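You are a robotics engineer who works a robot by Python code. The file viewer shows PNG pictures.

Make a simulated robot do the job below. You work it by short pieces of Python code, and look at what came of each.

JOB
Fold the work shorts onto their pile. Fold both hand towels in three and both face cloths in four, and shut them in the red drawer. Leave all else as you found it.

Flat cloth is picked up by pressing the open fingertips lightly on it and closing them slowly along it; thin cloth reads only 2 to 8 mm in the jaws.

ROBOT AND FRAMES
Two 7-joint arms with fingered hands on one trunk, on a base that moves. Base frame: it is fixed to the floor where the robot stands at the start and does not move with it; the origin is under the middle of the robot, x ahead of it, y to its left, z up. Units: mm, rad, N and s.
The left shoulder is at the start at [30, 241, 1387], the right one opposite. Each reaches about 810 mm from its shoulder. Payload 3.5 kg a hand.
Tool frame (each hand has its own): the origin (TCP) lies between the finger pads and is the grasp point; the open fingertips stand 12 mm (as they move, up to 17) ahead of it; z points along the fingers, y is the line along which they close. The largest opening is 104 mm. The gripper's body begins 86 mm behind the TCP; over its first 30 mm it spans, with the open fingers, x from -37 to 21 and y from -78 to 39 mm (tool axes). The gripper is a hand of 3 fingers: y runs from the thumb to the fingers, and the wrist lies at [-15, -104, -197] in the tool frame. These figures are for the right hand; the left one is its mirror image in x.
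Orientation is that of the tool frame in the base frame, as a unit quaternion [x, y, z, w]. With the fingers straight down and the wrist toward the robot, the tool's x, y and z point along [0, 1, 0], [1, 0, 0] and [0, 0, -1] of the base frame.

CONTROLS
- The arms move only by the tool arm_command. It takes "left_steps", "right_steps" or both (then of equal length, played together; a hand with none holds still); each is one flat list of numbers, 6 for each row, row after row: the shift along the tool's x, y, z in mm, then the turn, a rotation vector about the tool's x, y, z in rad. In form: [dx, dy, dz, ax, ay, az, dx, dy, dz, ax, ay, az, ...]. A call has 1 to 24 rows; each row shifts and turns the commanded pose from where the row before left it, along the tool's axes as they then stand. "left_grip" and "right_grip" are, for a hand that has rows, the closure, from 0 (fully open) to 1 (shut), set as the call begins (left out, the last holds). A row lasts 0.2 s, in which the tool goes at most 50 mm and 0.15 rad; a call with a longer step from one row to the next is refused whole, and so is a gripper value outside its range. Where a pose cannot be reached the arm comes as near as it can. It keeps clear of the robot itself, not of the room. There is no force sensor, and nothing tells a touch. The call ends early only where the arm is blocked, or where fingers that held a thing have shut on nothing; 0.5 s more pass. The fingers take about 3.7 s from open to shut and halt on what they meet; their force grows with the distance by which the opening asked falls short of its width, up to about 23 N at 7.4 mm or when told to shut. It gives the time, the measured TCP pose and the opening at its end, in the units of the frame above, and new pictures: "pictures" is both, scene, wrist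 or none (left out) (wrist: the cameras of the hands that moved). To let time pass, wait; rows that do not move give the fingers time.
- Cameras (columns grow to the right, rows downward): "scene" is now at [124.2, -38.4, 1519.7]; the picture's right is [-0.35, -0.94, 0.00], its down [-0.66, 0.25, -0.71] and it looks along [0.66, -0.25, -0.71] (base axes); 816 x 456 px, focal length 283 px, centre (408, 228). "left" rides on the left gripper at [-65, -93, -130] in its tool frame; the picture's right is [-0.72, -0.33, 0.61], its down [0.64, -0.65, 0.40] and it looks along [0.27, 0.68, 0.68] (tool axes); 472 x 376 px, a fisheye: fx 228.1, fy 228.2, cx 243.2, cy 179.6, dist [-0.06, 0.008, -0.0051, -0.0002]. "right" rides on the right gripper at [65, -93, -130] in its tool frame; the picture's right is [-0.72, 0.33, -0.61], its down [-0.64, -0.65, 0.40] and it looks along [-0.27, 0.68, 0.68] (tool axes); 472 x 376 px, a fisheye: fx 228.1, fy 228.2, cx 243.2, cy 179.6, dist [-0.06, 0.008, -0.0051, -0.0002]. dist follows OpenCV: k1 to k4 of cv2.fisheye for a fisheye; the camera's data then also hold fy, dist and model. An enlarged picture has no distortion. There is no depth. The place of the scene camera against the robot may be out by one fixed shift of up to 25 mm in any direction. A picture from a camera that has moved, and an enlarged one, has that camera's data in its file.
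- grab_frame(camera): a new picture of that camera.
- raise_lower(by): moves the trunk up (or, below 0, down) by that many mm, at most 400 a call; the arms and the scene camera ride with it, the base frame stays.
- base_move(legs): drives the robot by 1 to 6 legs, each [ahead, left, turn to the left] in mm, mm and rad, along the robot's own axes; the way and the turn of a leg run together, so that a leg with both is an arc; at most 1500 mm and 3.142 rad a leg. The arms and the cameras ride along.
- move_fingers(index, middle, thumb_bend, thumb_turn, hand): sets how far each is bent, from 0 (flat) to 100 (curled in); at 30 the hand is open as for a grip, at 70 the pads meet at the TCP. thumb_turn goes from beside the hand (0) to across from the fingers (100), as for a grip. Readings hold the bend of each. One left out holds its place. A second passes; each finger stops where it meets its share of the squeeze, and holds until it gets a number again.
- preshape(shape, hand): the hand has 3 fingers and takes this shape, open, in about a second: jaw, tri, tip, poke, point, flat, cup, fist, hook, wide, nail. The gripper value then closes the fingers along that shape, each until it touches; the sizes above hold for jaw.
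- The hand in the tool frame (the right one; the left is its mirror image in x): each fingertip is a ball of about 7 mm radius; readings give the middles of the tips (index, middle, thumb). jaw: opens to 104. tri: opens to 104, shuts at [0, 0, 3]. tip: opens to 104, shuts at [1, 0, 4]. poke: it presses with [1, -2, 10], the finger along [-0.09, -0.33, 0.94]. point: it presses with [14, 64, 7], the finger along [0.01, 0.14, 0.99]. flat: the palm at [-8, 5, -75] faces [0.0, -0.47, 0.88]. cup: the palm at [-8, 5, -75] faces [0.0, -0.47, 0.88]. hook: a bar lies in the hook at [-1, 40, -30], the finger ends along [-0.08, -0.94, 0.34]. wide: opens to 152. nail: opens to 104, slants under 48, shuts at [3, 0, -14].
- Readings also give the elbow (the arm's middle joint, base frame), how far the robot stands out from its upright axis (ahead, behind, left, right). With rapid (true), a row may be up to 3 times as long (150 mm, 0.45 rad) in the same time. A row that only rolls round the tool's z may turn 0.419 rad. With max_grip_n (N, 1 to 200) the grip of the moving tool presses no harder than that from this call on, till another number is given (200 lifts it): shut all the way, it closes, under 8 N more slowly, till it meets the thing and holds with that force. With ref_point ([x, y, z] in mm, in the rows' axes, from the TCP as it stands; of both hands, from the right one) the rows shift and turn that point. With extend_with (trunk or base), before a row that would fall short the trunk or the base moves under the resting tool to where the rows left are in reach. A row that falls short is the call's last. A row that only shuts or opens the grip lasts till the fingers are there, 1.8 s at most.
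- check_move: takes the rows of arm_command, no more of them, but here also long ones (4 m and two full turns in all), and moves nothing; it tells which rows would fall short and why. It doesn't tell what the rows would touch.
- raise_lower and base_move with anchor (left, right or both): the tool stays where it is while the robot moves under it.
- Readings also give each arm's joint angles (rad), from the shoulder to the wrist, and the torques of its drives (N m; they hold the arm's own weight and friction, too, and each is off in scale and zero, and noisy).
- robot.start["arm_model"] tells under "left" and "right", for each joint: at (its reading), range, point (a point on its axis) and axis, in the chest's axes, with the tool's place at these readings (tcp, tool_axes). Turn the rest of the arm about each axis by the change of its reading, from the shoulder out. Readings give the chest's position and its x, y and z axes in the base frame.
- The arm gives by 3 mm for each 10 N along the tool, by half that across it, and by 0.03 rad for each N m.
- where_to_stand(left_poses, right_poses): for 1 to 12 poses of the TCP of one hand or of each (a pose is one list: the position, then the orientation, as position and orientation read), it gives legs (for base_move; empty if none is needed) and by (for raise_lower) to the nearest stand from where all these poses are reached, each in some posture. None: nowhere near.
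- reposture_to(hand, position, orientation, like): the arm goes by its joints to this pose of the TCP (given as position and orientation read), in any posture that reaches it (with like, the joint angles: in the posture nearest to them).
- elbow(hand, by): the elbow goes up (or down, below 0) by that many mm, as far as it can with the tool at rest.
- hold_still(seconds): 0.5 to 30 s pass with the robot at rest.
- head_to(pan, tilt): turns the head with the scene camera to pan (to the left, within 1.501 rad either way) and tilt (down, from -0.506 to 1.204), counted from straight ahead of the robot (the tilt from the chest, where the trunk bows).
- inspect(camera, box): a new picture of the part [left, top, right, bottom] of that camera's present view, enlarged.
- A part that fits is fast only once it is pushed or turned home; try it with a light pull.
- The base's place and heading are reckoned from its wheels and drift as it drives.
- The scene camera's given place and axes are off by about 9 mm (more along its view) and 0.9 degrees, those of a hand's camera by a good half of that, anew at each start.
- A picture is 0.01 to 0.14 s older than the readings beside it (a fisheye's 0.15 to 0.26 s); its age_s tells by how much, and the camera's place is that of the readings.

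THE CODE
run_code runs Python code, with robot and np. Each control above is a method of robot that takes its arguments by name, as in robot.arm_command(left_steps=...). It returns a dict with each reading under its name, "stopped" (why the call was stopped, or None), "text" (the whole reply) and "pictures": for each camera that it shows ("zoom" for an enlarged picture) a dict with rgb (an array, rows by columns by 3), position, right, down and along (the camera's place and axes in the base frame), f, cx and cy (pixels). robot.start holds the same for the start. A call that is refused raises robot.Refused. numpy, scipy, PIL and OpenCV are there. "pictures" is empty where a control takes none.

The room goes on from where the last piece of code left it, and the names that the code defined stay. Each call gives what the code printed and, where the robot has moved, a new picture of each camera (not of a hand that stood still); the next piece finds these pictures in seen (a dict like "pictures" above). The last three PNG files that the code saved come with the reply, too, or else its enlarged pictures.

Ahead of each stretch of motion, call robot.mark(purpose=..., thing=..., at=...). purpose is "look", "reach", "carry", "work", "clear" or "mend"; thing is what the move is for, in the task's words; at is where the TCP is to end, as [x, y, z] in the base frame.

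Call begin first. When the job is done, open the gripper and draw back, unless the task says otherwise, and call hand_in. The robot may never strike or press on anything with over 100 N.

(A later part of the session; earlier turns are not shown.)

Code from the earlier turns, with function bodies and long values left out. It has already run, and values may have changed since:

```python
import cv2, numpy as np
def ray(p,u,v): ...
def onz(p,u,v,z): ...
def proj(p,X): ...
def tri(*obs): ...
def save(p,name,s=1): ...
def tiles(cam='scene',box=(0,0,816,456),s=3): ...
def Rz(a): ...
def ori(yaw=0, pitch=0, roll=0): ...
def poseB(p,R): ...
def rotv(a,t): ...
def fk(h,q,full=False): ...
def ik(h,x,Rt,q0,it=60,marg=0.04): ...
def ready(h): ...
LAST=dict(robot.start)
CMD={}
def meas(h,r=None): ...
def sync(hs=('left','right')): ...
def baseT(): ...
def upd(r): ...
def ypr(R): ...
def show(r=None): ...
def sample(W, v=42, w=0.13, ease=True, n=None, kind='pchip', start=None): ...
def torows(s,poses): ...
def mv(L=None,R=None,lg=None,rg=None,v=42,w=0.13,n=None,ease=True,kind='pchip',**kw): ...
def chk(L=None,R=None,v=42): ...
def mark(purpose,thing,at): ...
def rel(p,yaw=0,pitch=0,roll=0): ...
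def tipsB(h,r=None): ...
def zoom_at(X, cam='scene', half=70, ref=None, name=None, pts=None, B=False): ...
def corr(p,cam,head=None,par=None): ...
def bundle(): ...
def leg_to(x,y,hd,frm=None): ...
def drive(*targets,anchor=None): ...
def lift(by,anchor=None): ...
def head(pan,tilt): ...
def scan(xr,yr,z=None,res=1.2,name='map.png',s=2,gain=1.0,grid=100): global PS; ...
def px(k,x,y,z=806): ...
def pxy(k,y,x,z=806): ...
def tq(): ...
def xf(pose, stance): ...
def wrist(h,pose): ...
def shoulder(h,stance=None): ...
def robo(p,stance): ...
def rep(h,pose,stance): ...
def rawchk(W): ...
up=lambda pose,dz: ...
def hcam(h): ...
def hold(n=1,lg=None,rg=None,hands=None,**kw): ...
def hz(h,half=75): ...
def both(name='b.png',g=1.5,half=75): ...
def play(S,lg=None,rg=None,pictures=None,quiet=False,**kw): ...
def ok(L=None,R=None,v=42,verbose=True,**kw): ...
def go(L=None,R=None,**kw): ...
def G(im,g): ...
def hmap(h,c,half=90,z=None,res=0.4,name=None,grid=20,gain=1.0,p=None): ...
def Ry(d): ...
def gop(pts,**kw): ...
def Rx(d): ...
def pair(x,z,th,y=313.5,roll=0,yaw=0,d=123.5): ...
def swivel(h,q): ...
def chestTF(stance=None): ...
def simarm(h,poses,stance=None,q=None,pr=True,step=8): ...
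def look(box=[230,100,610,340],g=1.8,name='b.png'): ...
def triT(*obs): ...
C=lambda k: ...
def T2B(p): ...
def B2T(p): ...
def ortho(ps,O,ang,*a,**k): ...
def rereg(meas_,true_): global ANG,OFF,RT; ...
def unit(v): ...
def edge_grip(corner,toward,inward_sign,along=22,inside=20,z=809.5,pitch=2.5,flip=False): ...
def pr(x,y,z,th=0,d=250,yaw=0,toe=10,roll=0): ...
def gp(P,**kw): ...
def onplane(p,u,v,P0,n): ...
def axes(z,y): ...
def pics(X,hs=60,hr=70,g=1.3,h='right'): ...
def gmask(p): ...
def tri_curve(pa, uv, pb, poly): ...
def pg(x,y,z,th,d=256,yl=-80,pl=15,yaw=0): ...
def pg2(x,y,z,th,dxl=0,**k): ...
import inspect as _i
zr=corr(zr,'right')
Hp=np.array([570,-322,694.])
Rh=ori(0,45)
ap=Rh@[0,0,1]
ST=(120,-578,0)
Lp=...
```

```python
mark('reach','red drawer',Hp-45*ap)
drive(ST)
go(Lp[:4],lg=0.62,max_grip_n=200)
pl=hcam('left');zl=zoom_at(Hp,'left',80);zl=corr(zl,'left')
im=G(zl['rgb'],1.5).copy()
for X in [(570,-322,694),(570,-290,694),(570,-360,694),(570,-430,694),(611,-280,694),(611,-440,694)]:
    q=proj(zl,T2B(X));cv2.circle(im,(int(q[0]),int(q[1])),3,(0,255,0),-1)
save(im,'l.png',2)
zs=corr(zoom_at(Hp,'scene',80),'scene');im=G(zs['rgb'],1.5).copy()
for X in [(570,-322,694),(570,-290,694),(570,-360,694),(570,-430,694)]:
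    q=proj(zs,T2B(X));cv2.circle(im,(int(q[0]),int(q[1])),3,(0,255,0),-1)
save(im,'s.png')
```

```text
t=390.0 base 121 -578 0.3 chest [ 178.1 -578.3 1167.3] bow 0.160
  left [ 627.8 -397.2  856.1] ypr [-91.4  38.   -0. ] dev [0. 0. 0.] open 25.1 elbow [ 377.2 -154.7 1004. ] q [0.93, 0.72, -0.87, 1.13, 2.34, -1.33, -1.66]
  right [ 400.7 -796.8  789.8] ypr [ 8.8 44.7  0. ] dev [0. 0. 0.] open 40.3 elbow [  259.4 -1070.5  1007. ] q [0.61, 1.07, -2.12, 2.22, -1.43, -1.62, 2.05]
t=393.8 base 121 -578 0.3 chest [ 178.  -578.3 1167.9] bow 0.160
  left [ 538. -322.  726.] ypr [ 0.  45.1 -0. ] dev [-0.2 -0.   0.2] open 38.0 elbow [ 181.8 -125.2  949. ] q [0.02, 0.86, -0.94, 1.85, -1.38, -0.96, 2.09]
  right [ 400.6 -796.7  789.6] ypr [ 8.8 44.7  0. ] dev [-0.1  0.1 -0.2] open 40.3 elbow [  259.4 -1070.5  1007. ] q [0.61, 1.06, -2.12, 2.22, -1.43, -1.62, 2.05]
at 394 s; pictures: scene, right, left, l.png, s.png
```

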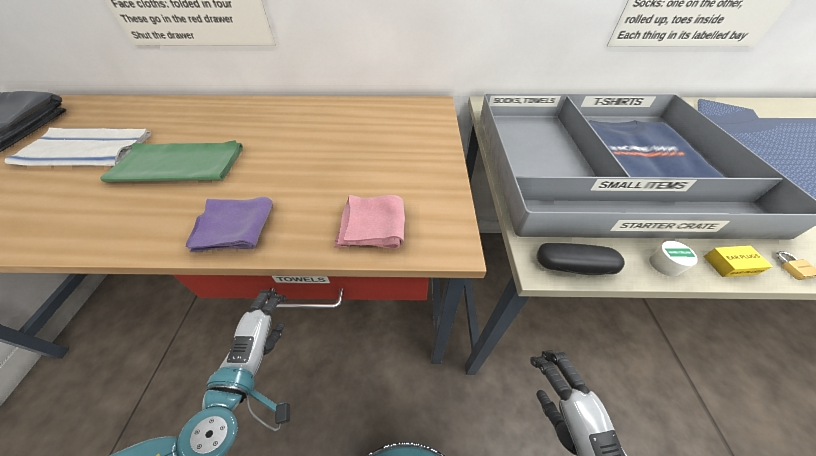

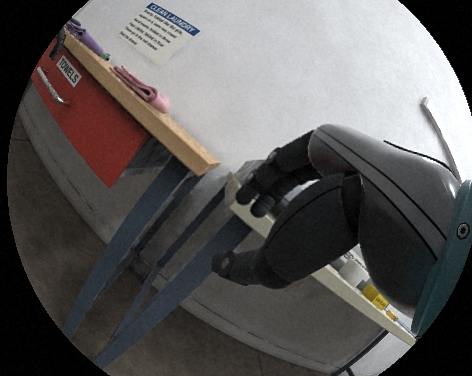

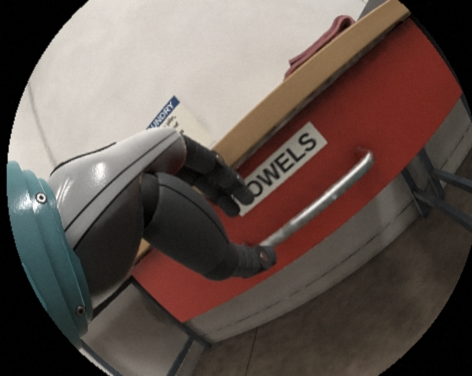

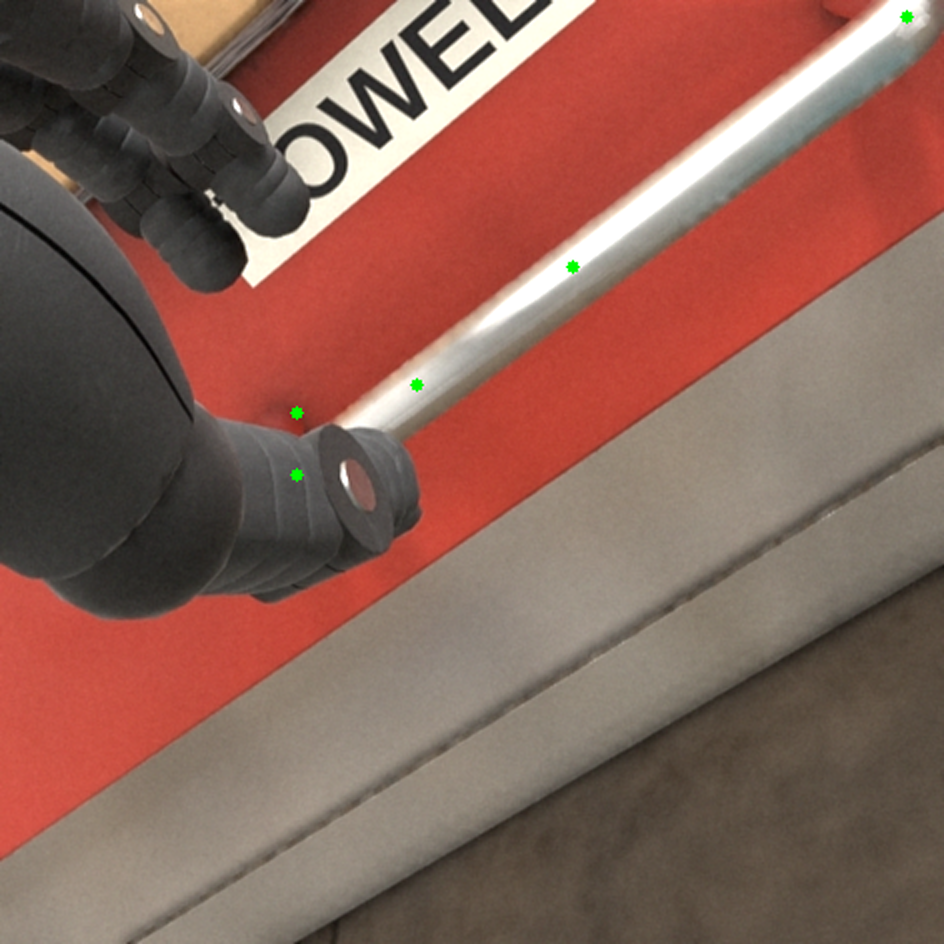

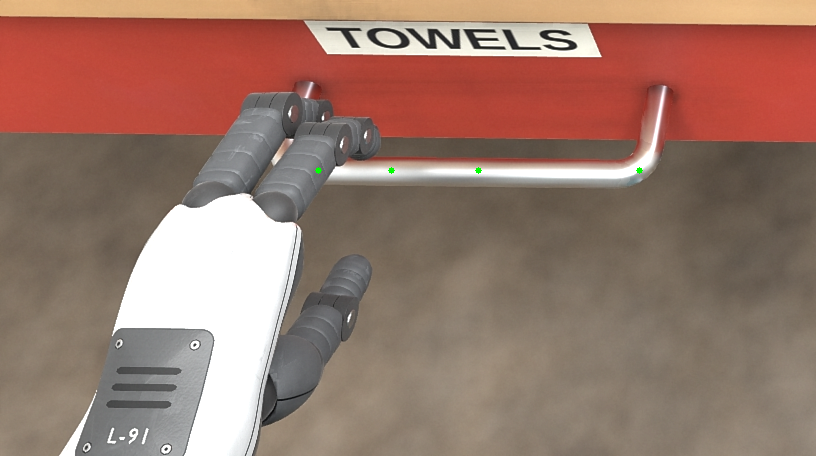

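```python
Hg=Hp+7*ap+[-1,0,0]
mark('reach','red drawer',Hg)
go([(Hg,Rh)],lg=0.69,v=20,quiet=True)
hold(5,lg=1)
print(LAST['left_fingertips'])
mark('work','red drawer',Hg-[250,0,0])
go([(Hg-[60,0,0],Rh)],v=14)
print(LAST['left_fingertips']);tq()
save(G(hz('left',90),1.4),'l.png',1.5)
```

```text
t=397.5 base 121 -578 0.3 chest [ 178.7 -578.2 1167.8] bow 0.161
  left [ 574.5 -322.3  685.6] ypr [ 0.1 44.7 -0. ] dev [ 0.5 -0.3 -3.5] open 0.0 elbow [ 204.5 -152.8  925. ] q [0.13, 0.74, -0.95, 1.6, -1.44, -0.88, 2.2]
  right [ 401.1 -796.9  789.5] ypr [ 8.8 44.7  0. ] dev [ 0.4 -0.1 -0.3] open 40.3 elbow [  259.4 -1070.5  1007. ] q [0.61, 1.06, -2.12, 2.22, -1.43, -1.62, 2.05]
[[-3.9, 5.5, 3.0], [11.3, 1.1, 2.0], [1.3, -3.1, 1.1]]
t=399.1 base 121 -578 0.3 chest [ 178.4 -578.  1167.9] bow 0.160
  left [ 514.9 -321.2  685.4] ypr [ 0.1 44.7 -0. ] dev [ 0.9  0.8 -3.7] open 0.0 elbow [ 172.4 -139.6  937. ] q [-0.01, 0.79, -0.97, 1.7, -1.51, -0.99, 2.22]
  right [ 400.9 -796.7  789.5] ypr [ 8.9 44.7 -0.1] dev [ 0.2  0.1 -0.3] open 40.3 elbow [  259.4 -1070.5  1007. ] q [0.61, 1.06, -2.12, 2.22, -1.43, -1.62, 2.05]
[[-4.4, 4.7, 2.5], [12.3, 1.4, 2.2], [-0.3, -3.8, 0.8]]
  tq [1.88, 4.9, 1.91, 3.69, -1.95, -1.63, 0.19] [1.71, 4.95, 0.9, 3.93, -0.83, -0.44, 0.08] 
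  tips [[-4.4, 4.7, 2.5], [12.3, 1.4, 2.2], [-0.3, -3.8, 0.8]] [[5.8, 27.1, 4.2], [-11.9, 28.6, 3.8], [0.1, -29.9, 2.9]]
at 399 s; pictures: scene, left, l.png
```

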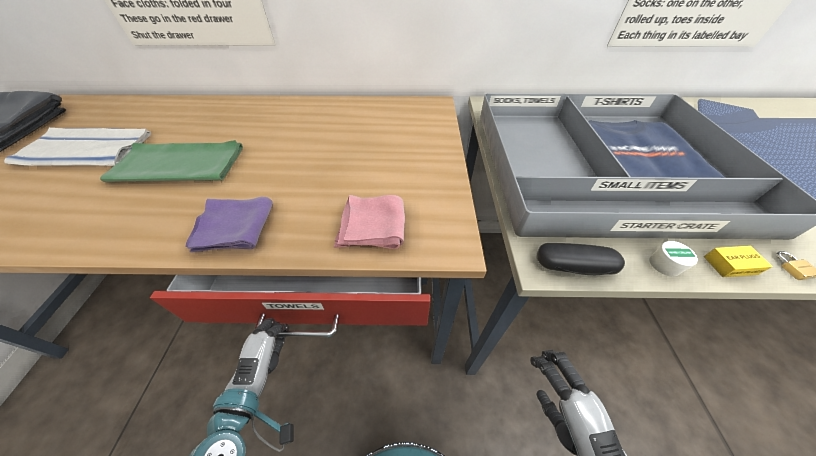

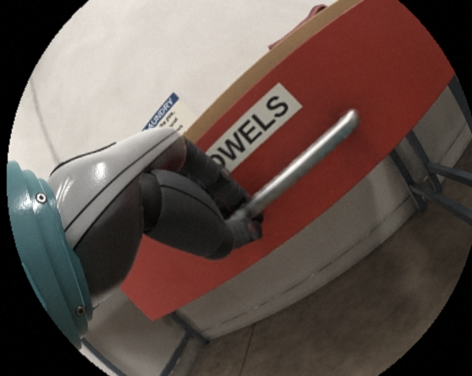

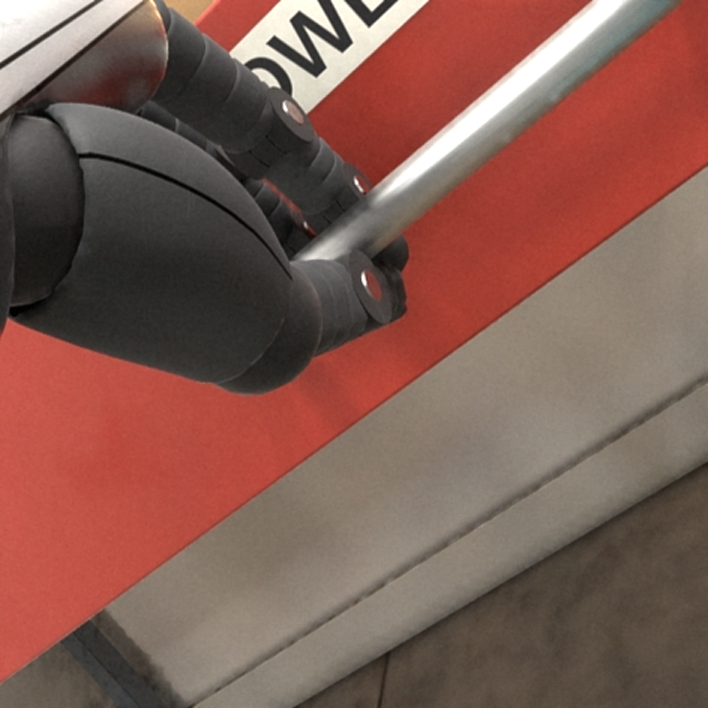

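```python
Hg=Hg+[0,0,-3]
go([(Hg-[150,0,0],Rh),(Hg-[240,0,0],Rh)],v=24)
print(LAST['left_fingertips'],LAST['stands out']);tq()
look((40,230,520,456),1.3,'s.png');
```

```text
t=401.3 base 121 -578 0.3 chest [ 178.4 -577.6 1168. ] bow 0.160
  left [ 336.  -319.5  684.8] ypr [ 0.1 44.9 -0. ] dev [ 2.1  2.5 -1.3] open 0.0 elbow [ 101.6 -128.8  967. ] q [-0.34, 0.85, -1.12, 1.72, -1.78, -1.36, 2.34]
  right [ 400.8 -796.3  789.6] ypr [ 8.9 44.7 -0.1] dev [ 0.1  0.5 -0.2] open 40.3 elbow [  259.4 -1070.5  1007. ] q [0.61, 1.06, -2.12, 2.22, -1.43, -1.62, 2.05]
[[-5.5, 3.4, 2.4], [7.8, 0.4, 2.2], [-0.8, -3.5, 1.1]] [320.0, 240.0, 520.0, 560.0]
  tq [-4.06, 3.23, -2.22, 3.44, -2.44, -0.13, 0.19] [1.78, 5.23, 0.88, 3.97, -0.83, -0.45, 0.06] 
  tips [[-5.5, 3.4, 2.4], [7.8, 0.4, 2.2], [-0.8, -3.5, 1.1]] [[5.8, 27.1, 4.2], [-11.9, 28.6, 3.8], [0.1, -29.9, 2.9]]
at 401 s; pictures: scene, left, s.png
```

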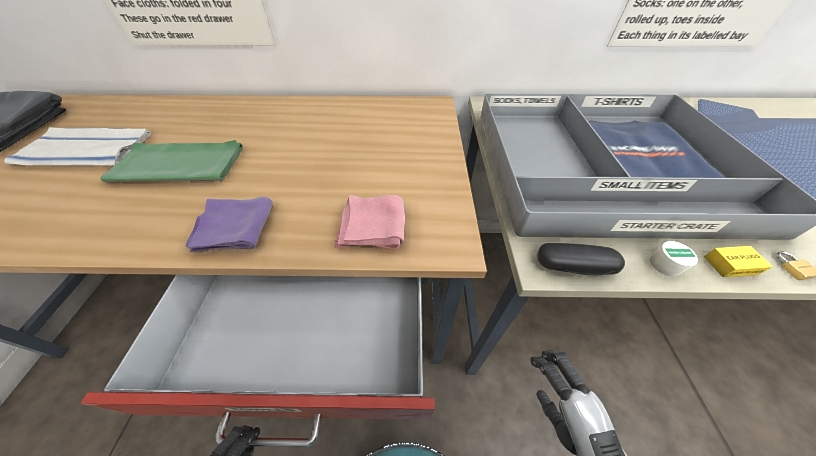

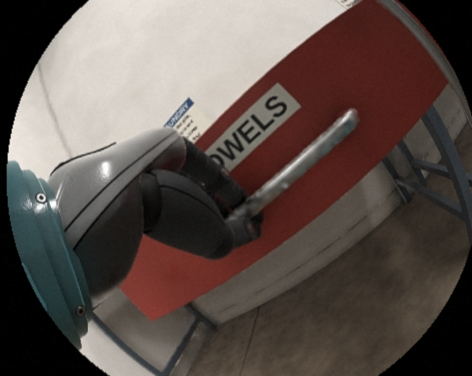

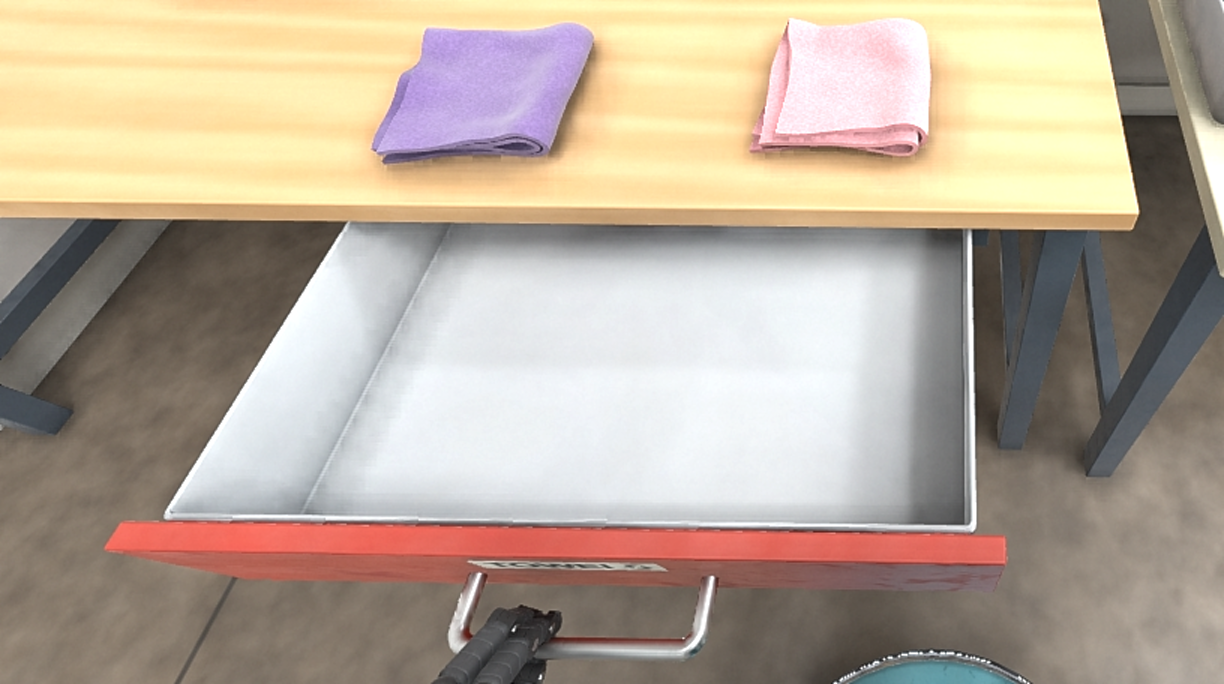

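```python
zs=look((40,230,520,456),1.0,'/tmp/x.png');print(zs['rgb'].shape)
def oz(p,u,v,z,k=1.5): return B2T(onz(p,u/k,v/k,z)).round()
for nm,(u,v) in dict(frontL=(105,549),frontR=(1006,564),frontLb=(120,523),frontRb=(1005,538),rimFL=(166,516),rimFR=(975,530),rimBL=(346,223),rimBR=(971,230)).items():
    print(nm,[oz(zs,u,v,z) for z in (750,760,770)])
for nm,(u,v) in dict(floorL0=(304,512),floorL1=(450,226)).items():
    print(nm,[oz(zs,u,v,z) for z in (655,665,675)])
print('torso',[oz(zs,940,655,z) for z in (650,750,850,1000,1100,1200)])
print('table edge',oz(zs,0,203,800),oz(zs,1138,213,800),[oz(zs,1133,229,z) for z in (765,770,775)])
print(B2T(zs['position']))
```

```text
(456, 816, 3)
frontL [array([374., -57., 750.]), array([372., -66., 760.]), array([371., -76., 770.])]
frontR [array([ 366., -630.,  750.]), array([ 365., -629.,  760.]), array([ 363., -628.,  770.])]
frontLb [array([388., -55., 750.]), array([386., -65., 760.]), array([385., -75., 770.])]
frontRb [array([ 380., -630.,  750.]), array([ 379., -629.,  760.]), array([ 377., -628.,  770.])]
rimFL [array([392., -82., 750.]), array([390., -92., 760.]), array([ 388., -101.,  770.])]
rimFR [array([ 385., -611.,  750.]), array([ 383., -610.,  760.]), array([ 381., -610.,  770.])]
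rimBL [array([613., -82., 750.]), array([607., -91., 760.]), array([ 601., -101.,  770.])]
rimBR [array([ 607., -614.,  750.]), array([ 601., -614.,  760.]), array([ 595., -613.,  770.])]
floorL0 [array([413., -97., 655.]), array([ 411., -105.,  665.]), array([ 409., -113.,  675.])]
floorL1 [array([667., -98., 655.]), array([ 661., -106.,  665.]), array([ 655., -114.,  675.])]
torso [array([ 326., -588.,  650.]), array([ 321., -588.,  750.]), array([ 315., -588.,  850.]), array([ 307., -587., 1000.]), array([ 301., -587., 1100.]), array([ 296., -587., 1200.])]
table edge [600. 153. 800.] [ 593. -743.  800.] [array([ 599., -747.,  765.]), array([ 596., -745.,  770.]), array([ 593., -744.,  775.])]
[ 291.1 -586.4 1284.2]
at 401 s; pictures: x.png
```

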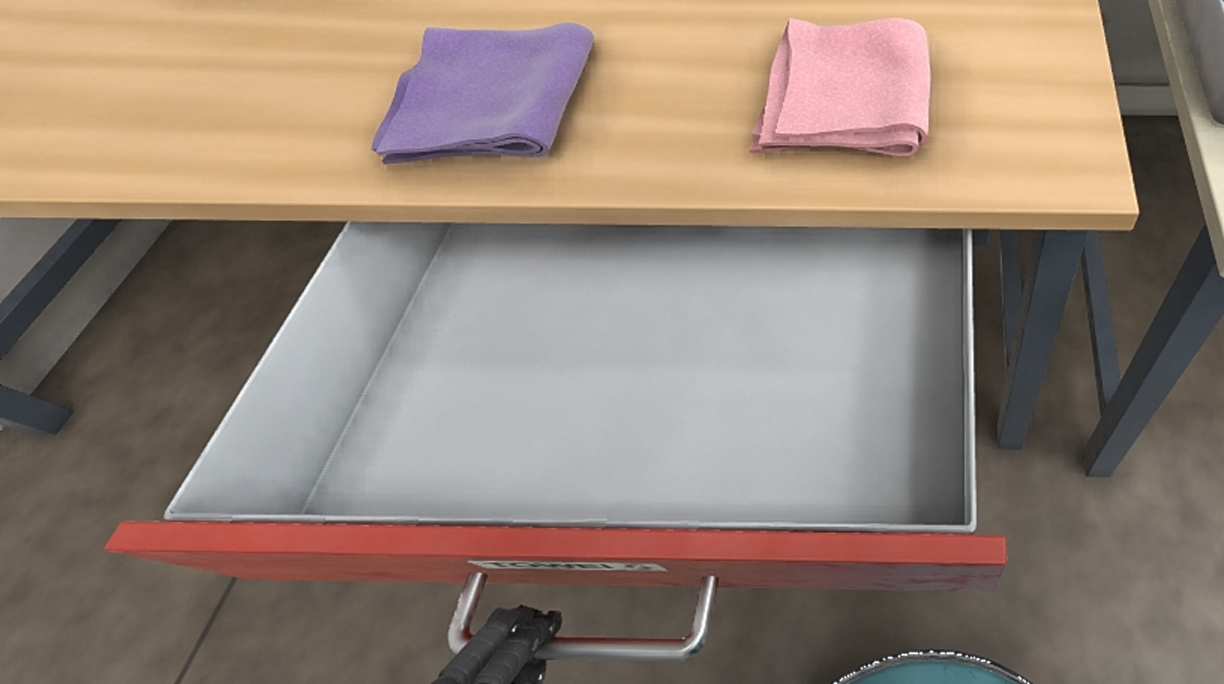

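```python
p=hcam('right');save(np.clip(255*(p['rgb']/255.)**0.55,0,255).astype(np.uint8),'r0.png',2)
zr=zoom_at((650,-615,700),'right',55);save(np.clip(255*(zr['rgb']/255.)**0.5,0,255).astype(np.uint8),'r.png',2);zr=corr(zr,'right')
for X in [(500,-613,660),(600,-613,660),(700,-613,660),(800,-613,660),(900,-613,660),(500,-613,763)]:
    print(X,proj(zr,T2B(X))*2)
```

```text
(500, -613, 660) [ 51.9 646.2]
(600, -613, 660) [379.7 616.4]
(700, -613, 660) [558.4 600.1]
(800, -613, 660) [671.  589.8]
(900, -613, 660) [748.4 582.8]
(500, -613, 763) [405.6 250.1]
at 401 s; pictures: r0.png, r.png
```

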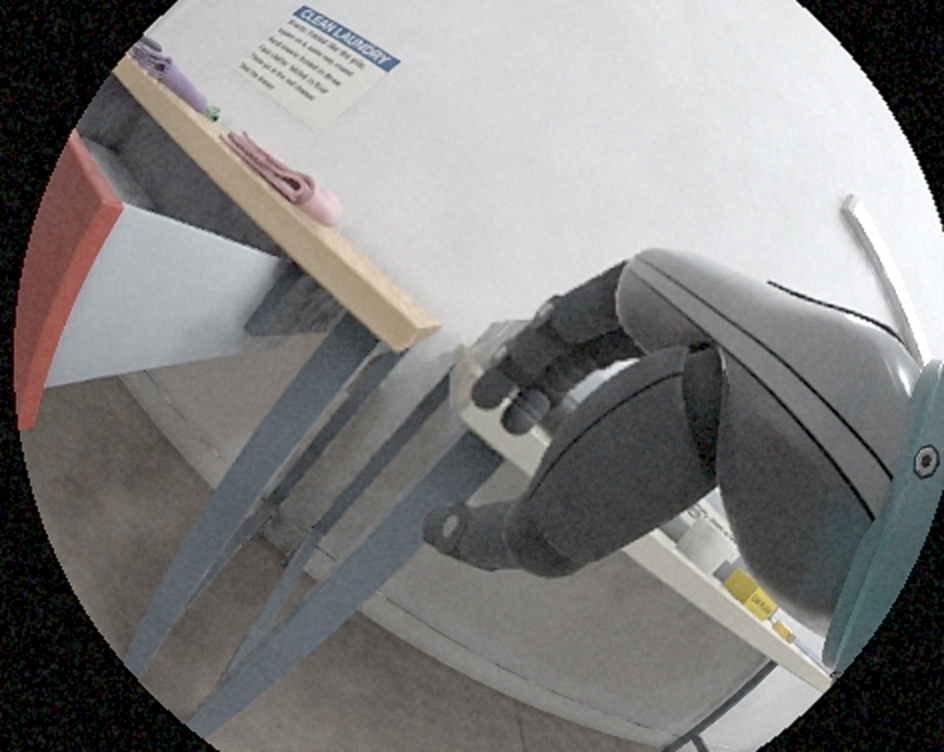

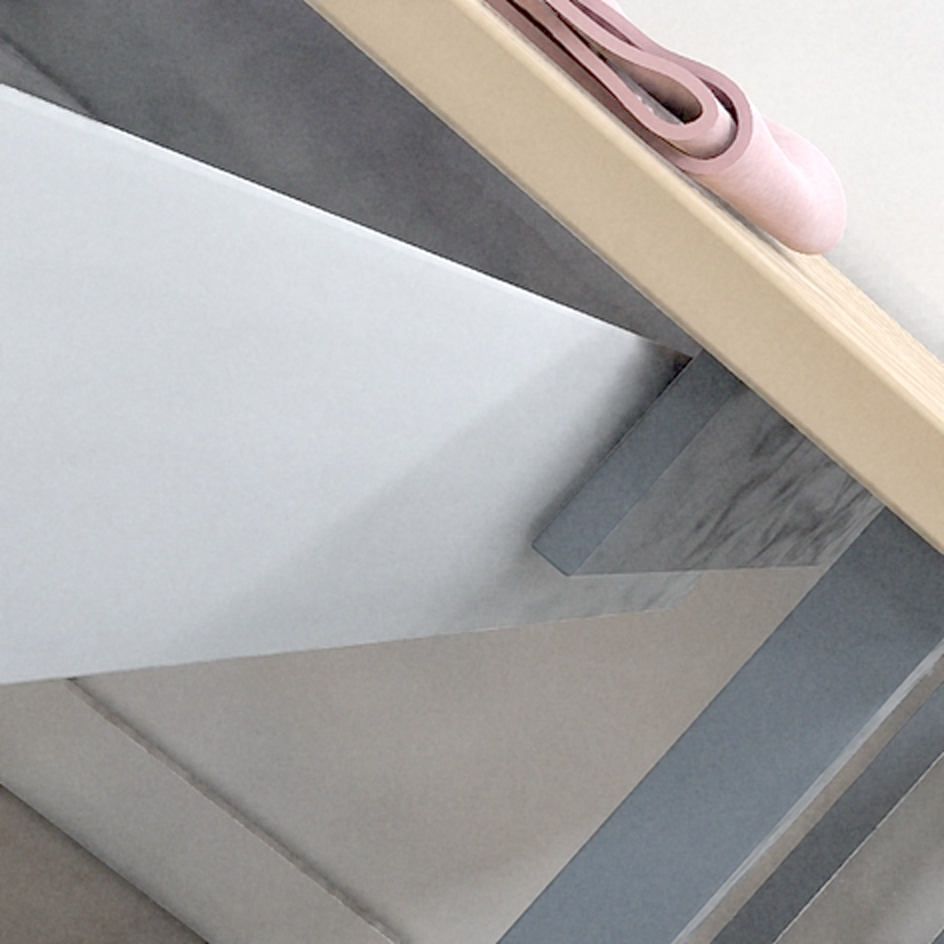

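```python
mark('look','red drawer',CMD['left'][0])
head(0,1.17)
ps=hcam('scene');save(G(ps['rgb'],1.3),'s.png',1.6)
```

```text
at 402 s; pictures: scene, s.png
```

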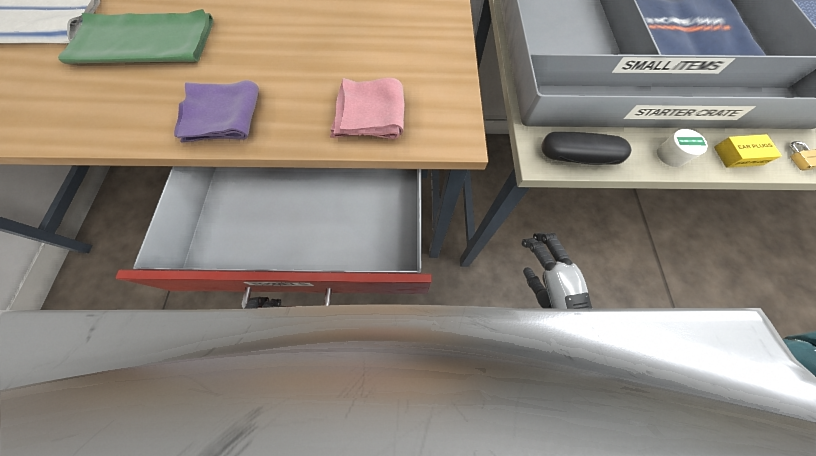

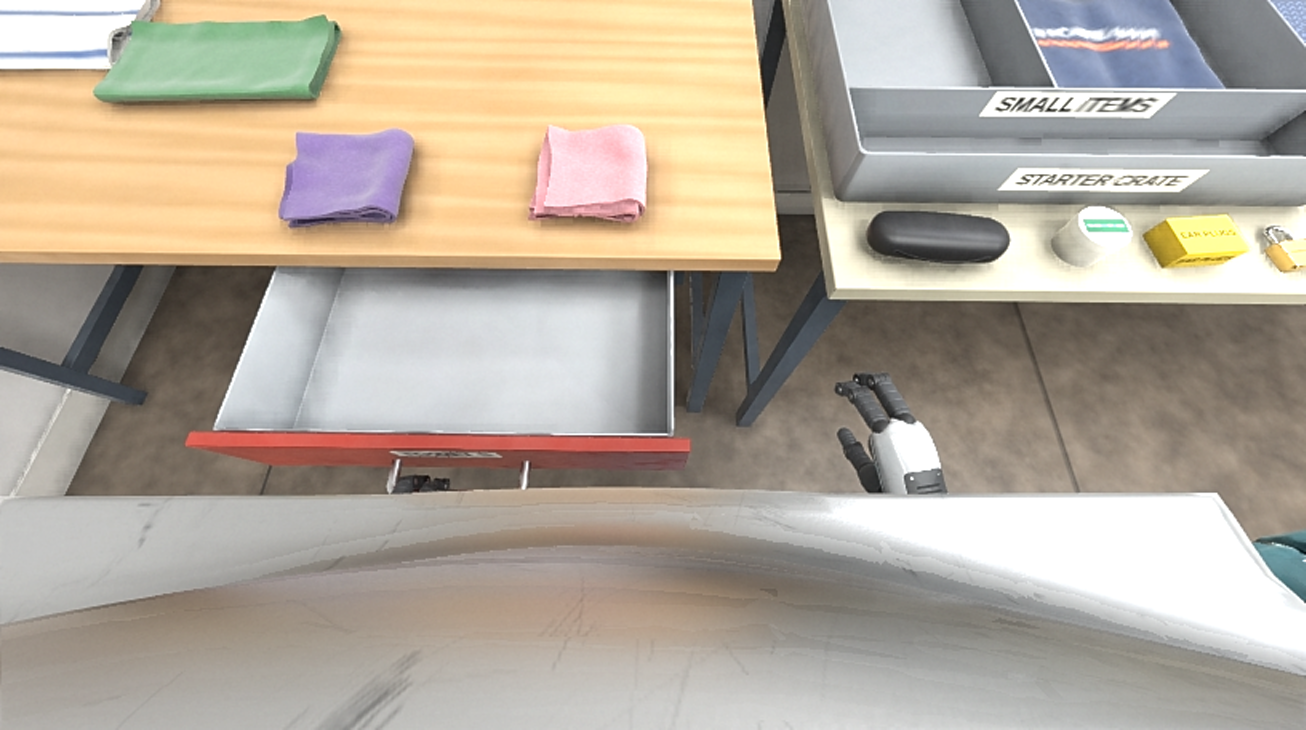

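```python
bx,by,_=baseT()
import io,contextlib
for z in (690,770):
  for d in (220,180,150,120,90):
    P=[(np.array([bx+260,by-150,z+20.]),ori(55,50)),(np.array([bx+230,by-20,z]),ori(90,60)),(np.array([bx+d,by-20,z]),ori(90,60))]
    s=io.StringIO()
    with contextlib.redirect_stdout(s): o=ok(None,P)
    print(z,d,o,s.getvalue()[:230].replace('\n',' '))
```

```text
690 220 True 
690 180 True 
690 150 True 
690 120 True 
690 90 False 17 rows: right hand would fall short: row 17 (row 17: the arm would meet the robot's body; short by 22.0 mm and 0.0 rad; no clear posture reaches the last pose from here; it does with the base 0.0 mm ahead and 100.0 to the left; w
770 220 True 
770 180 True 
770 150 True 
770 120 True 
770 90 True
at 402 s; pictures: scene
```

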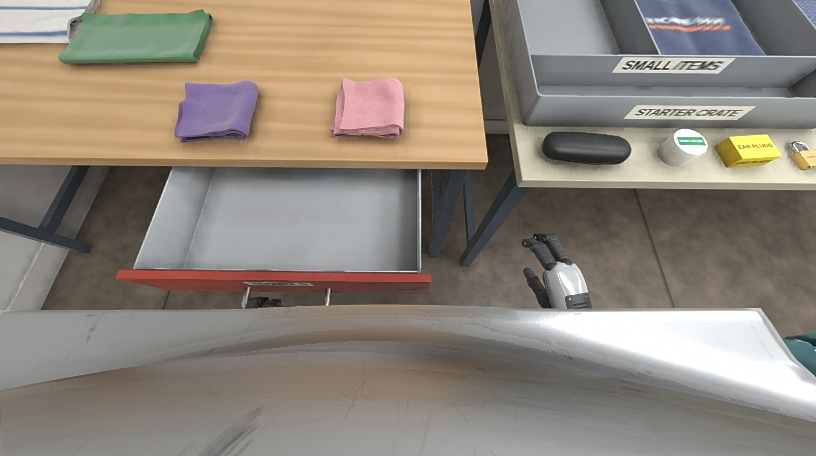

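```python
for z in (600,640):
  for d in (200,170,140,110):
   for yy in (-20,):
    P=[(np.array([bx+260,by-150,z+50.]),ori(55,40)),(np.array([bx+230,by+yy,z]),ori(90,30)),(np.array([bx+d,by+yy,z]),ori(90,30))]
    s=io.StringIO()
    with contextlib.redirect_stdout(s): o=ok(None,P)
    print(z,d,o,s.getvalue()[:200].replace('\n',' '))
print(ok([(Hg-[340,0,0],Rh)],None))
```

```text
600 200 True 
600 170 True 
600 140 False 15 rows: right hand would fall short: row 15 (row 15: the arm would meet the robot's body; short by 16.0 mm and 0.0 rad; no clear posture reaches the last pose from here; it does with the base 0.0 mm 
600 110 False 16 rows: right hand would fall short: row 15, 16 (row 15: the arm would meet the robot's body; short by 23.0 mm and 0.0 rad; no clear posture reaches the last pose from here; it does with the base -71
640 200 True 
640 170 True 
640 140 True 
640 110 False 16 rows: right hand would fall short: row 15, 16 (row 15: the arm would meet the robot's body; short by 9.0 mm and 0.0 rad; the last pose is in reach with the trunk moved by -100.0 mm; with extend_wit
True
at 402 s; pictures: scene
```

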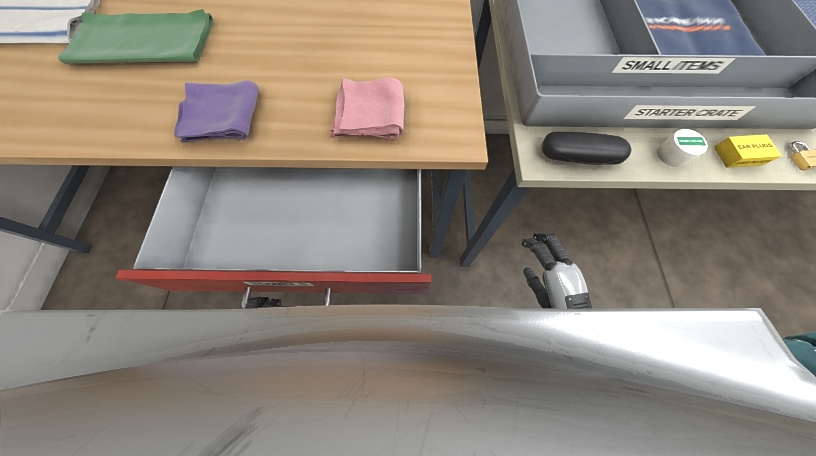

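```python
mark('work','red drawer',Hg-[335,0,0])
head(0,0.88)
for d in (285,310,335):
    go([(Hg+[-d,d*0.0105,0],Rh)],v=14,quiet=True)
    dev=meas('left')[0]-CMD['left'][0];print(d,dev.round(1),LAST['left_fingertips'],LAST['left_joint torques'])
    if dev[0]>3:break
show()
scan((200,900),(-700,-20),z=763,res=0.7,name='map.png',grid=50)
```

```text
285 [ 1.3 -0.3 -2.8] [[-3.5, 5.1, 2.8], [10.8, -1.3, 2.0], [-0.3, -2.3, 1.6]] [-4.7, 4.68, -0.97, 2.59, -1.77, -2.63, 0.06]
310 [ 1.2  0.4 -2.7] [[-6.5, 4.9, 3.0], [10.8, -1.3, 2.0], [-1.3, -1.7, 0.8]] [-5.61, 3.78, -1.48, 2.48, -2.24, -2.56, 0.16]
335 [ 1.3  0.3 -2.7] [[-6.5, 4.9, 3.0], [10.8, -1.3, 2.0], [-1.3, -1.7, 0.8]] [-6.74, 3.61, -2.17, 2.31, -2.16, -2.54, 0.13]
t=407.2 base 121 -578 0.3 chest [ 178.4 -578.  1168. ] bow 0.160
  left [ 240.3 -318.2  683.4] ypr [ 0.1 44.8  0. ] dev [ 1.3  0.3 -2.7] open 0.0 elbow [  65.8 -141.8  975. ] q [-0.48, 0.8, -1.19, 1.58, -1.92, -1.56, 2.43]
  right [ 400.9 -796.7  789.5] ypr [ 8.9 44.7 -0.1] dev [ 0.2  0.1 -0.3] open 40.3 elbow [  259.4 -1070.5  1007. ] q [0.61, 1.06, -2.12, 2.22, -1.43, -1.62, 2.05]
at 407 s; pictures: scene, left, map.png
```

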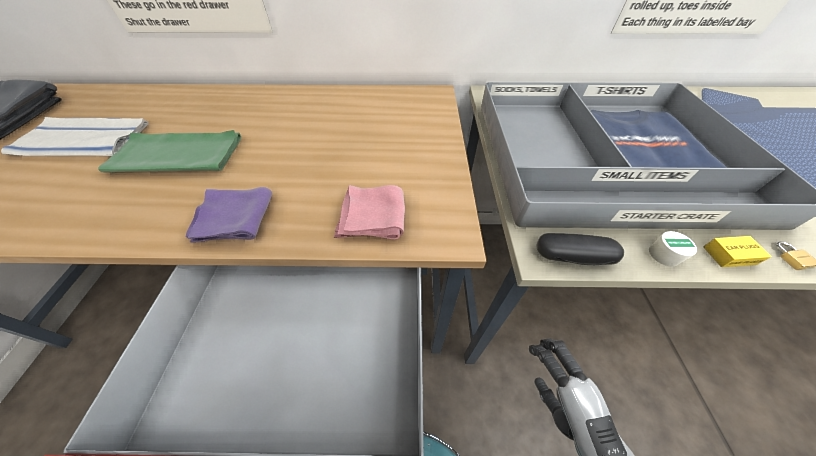

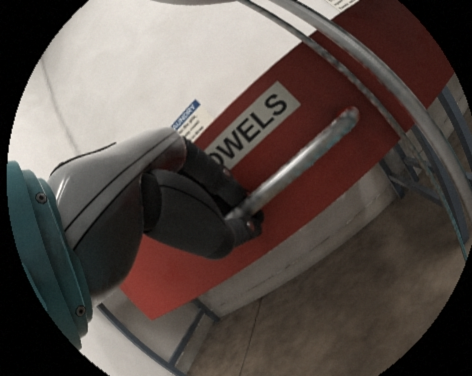

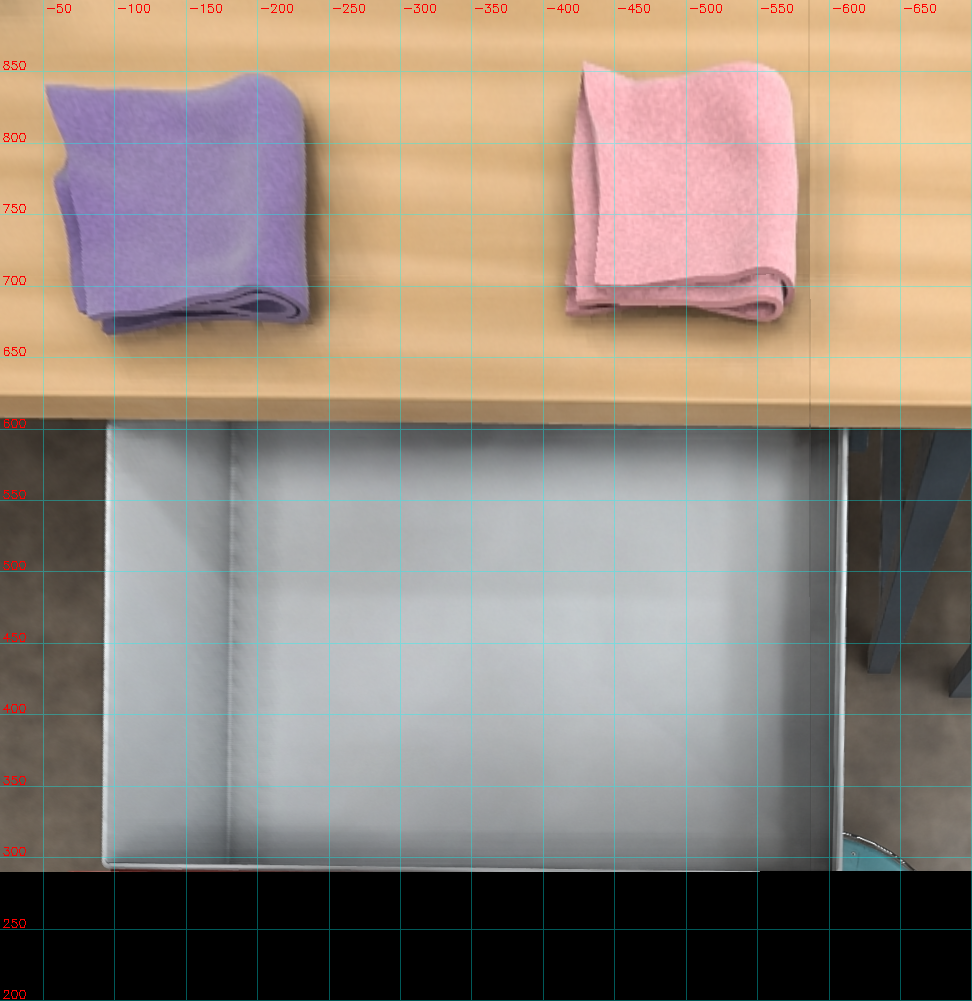

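```python
mark('work','red drawer',Hg-[365,0,0])
for d in (350,365):
    go([(Hg+[-d,d*0.0105,-1.5],Rh)],v=10,quiet=True)
    dev=meas('left')[0]-CMD['left'][0];print(d,dev.round(1),LAST['left_fingertips'],LAST['left_joint torques'])
    if dev[0]>3:break
show()
zr=zoom_at((600,-615,700),'right',65);save(np.clip(255*(zr['rgb']/255.)**0.5,0,255).astype(np.uint8),'r.png',2);zr=corr(zr,'right')
for X in [(600,-613,652),(650,-613,652),(700,-613,652)]:
    print(X,proj(zr,T2B(X))*2)
```

```text
350 [ 1.1  0.4 -1.5] [[-5.9, 5.7, 3.7], [10.8, -1.3, 2.0], [-1.3, -1.7, 0.8]] [-7.0, 3.73, -2.28, 1.94, -1.47, -1.74, 0.08]
365 [ 1.5  0.1 -1.5] [[-5.9, 5.7, 3.7], [10.8, -1.3, 2.0], [-0.3, -1.2, 0.6]] [-7.51, 3.21, -2.45, 1.91, -1.68, -1.95, 0.13]
t=409.2 base 121 -578 0.3 chest [ 178.2 -578.1 1168. ] bow 0.160
  left [ 210.5 -318.1  683.1] ypr [ 0.1 44.9 -0.2] dev [ 1.5  0.1 -1.5] open 0.0 elbow [  54.5 -148.4  975. ] q [-0.52, 0.77, -1.21, 1.51, -1.95, -1.62, 2.46]
  right [ 400.8 -796.7  789.5] ypr [ 8.9 44.7 -0.1] dev [ 0.1  0.  -0.3] open 40.3 elbow [  259.4 -1070.5  1007. ] q [0.61, 1.06, -2.12, 2.22, -1.43, -1.62, 2.05]
(600, -613, 652) [520.9 614.6]
(650, -613, 652) [596.5 606. ]
(700, -613, 652) [654.9 599.3]
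at 409 s; pictures: scene, left, r.png
```

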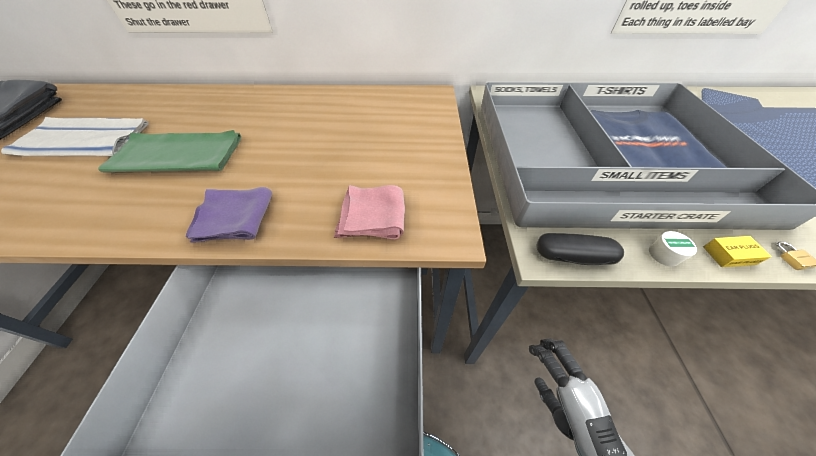

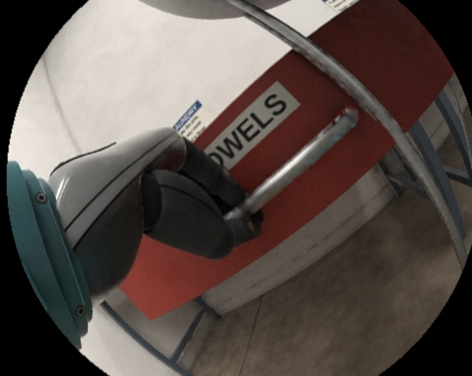

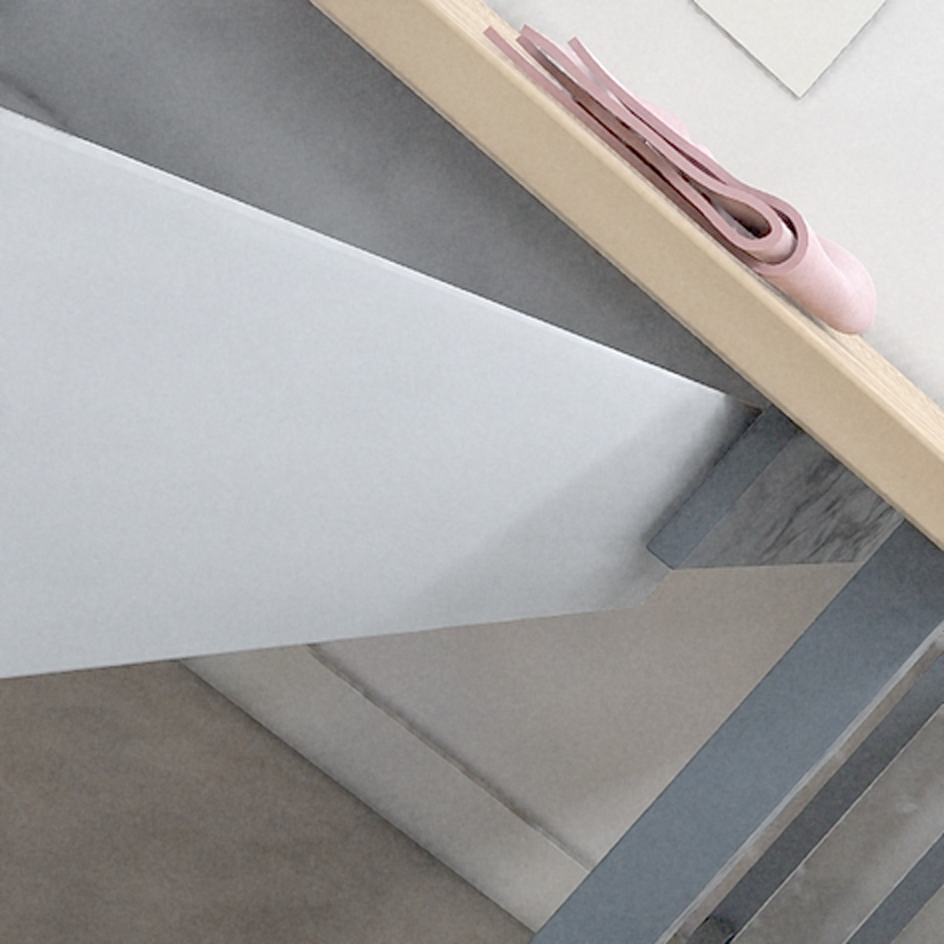

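```python
mark('clear','red drawer',CMD['left'][0]-45*ap)
hold(4,lg=0.66,quiet=True)
p0=CMD['left'][0].copy()
go([(p0-20*ap,Rh),(p0-48*ap,Rh)],v=25)
scan((560,860),(-640,-60),z=818,res=0.5,name='map.png',grid=20,s=4)
zs=zoom_at((705,-190,815),'scene',55);save(G(zs['rgb'],1.3),'s.png',1.3)
```

```text
t=412.5 base 121 -578 0.3 chest [ 178.  -578.2 1168. ] bow 0.160
  left [ 174.8 -317.7  718.5] ypr [-0.1 44.9  0.2] dev [-0.2  0.4  0. ] open 35.3 elbow [  41.9 -138.4  996. ] q [-0.62, 0.81, -1.24, 1.58, -2.0, -1.71, 2.41]
  right [ 400.5 -796.9  789.5] ypr [ 8.8 44.7  0. ] dev [-0.2 -0.1 -0.3] open 40.3 elbow [  259.4 -1070.5  1007. ] q [0.61, 1.06, -2.12, 2.22, -1.43, -1.62, 2.05]
at 412 s; pictures: scene, left, map.png, s.png
```

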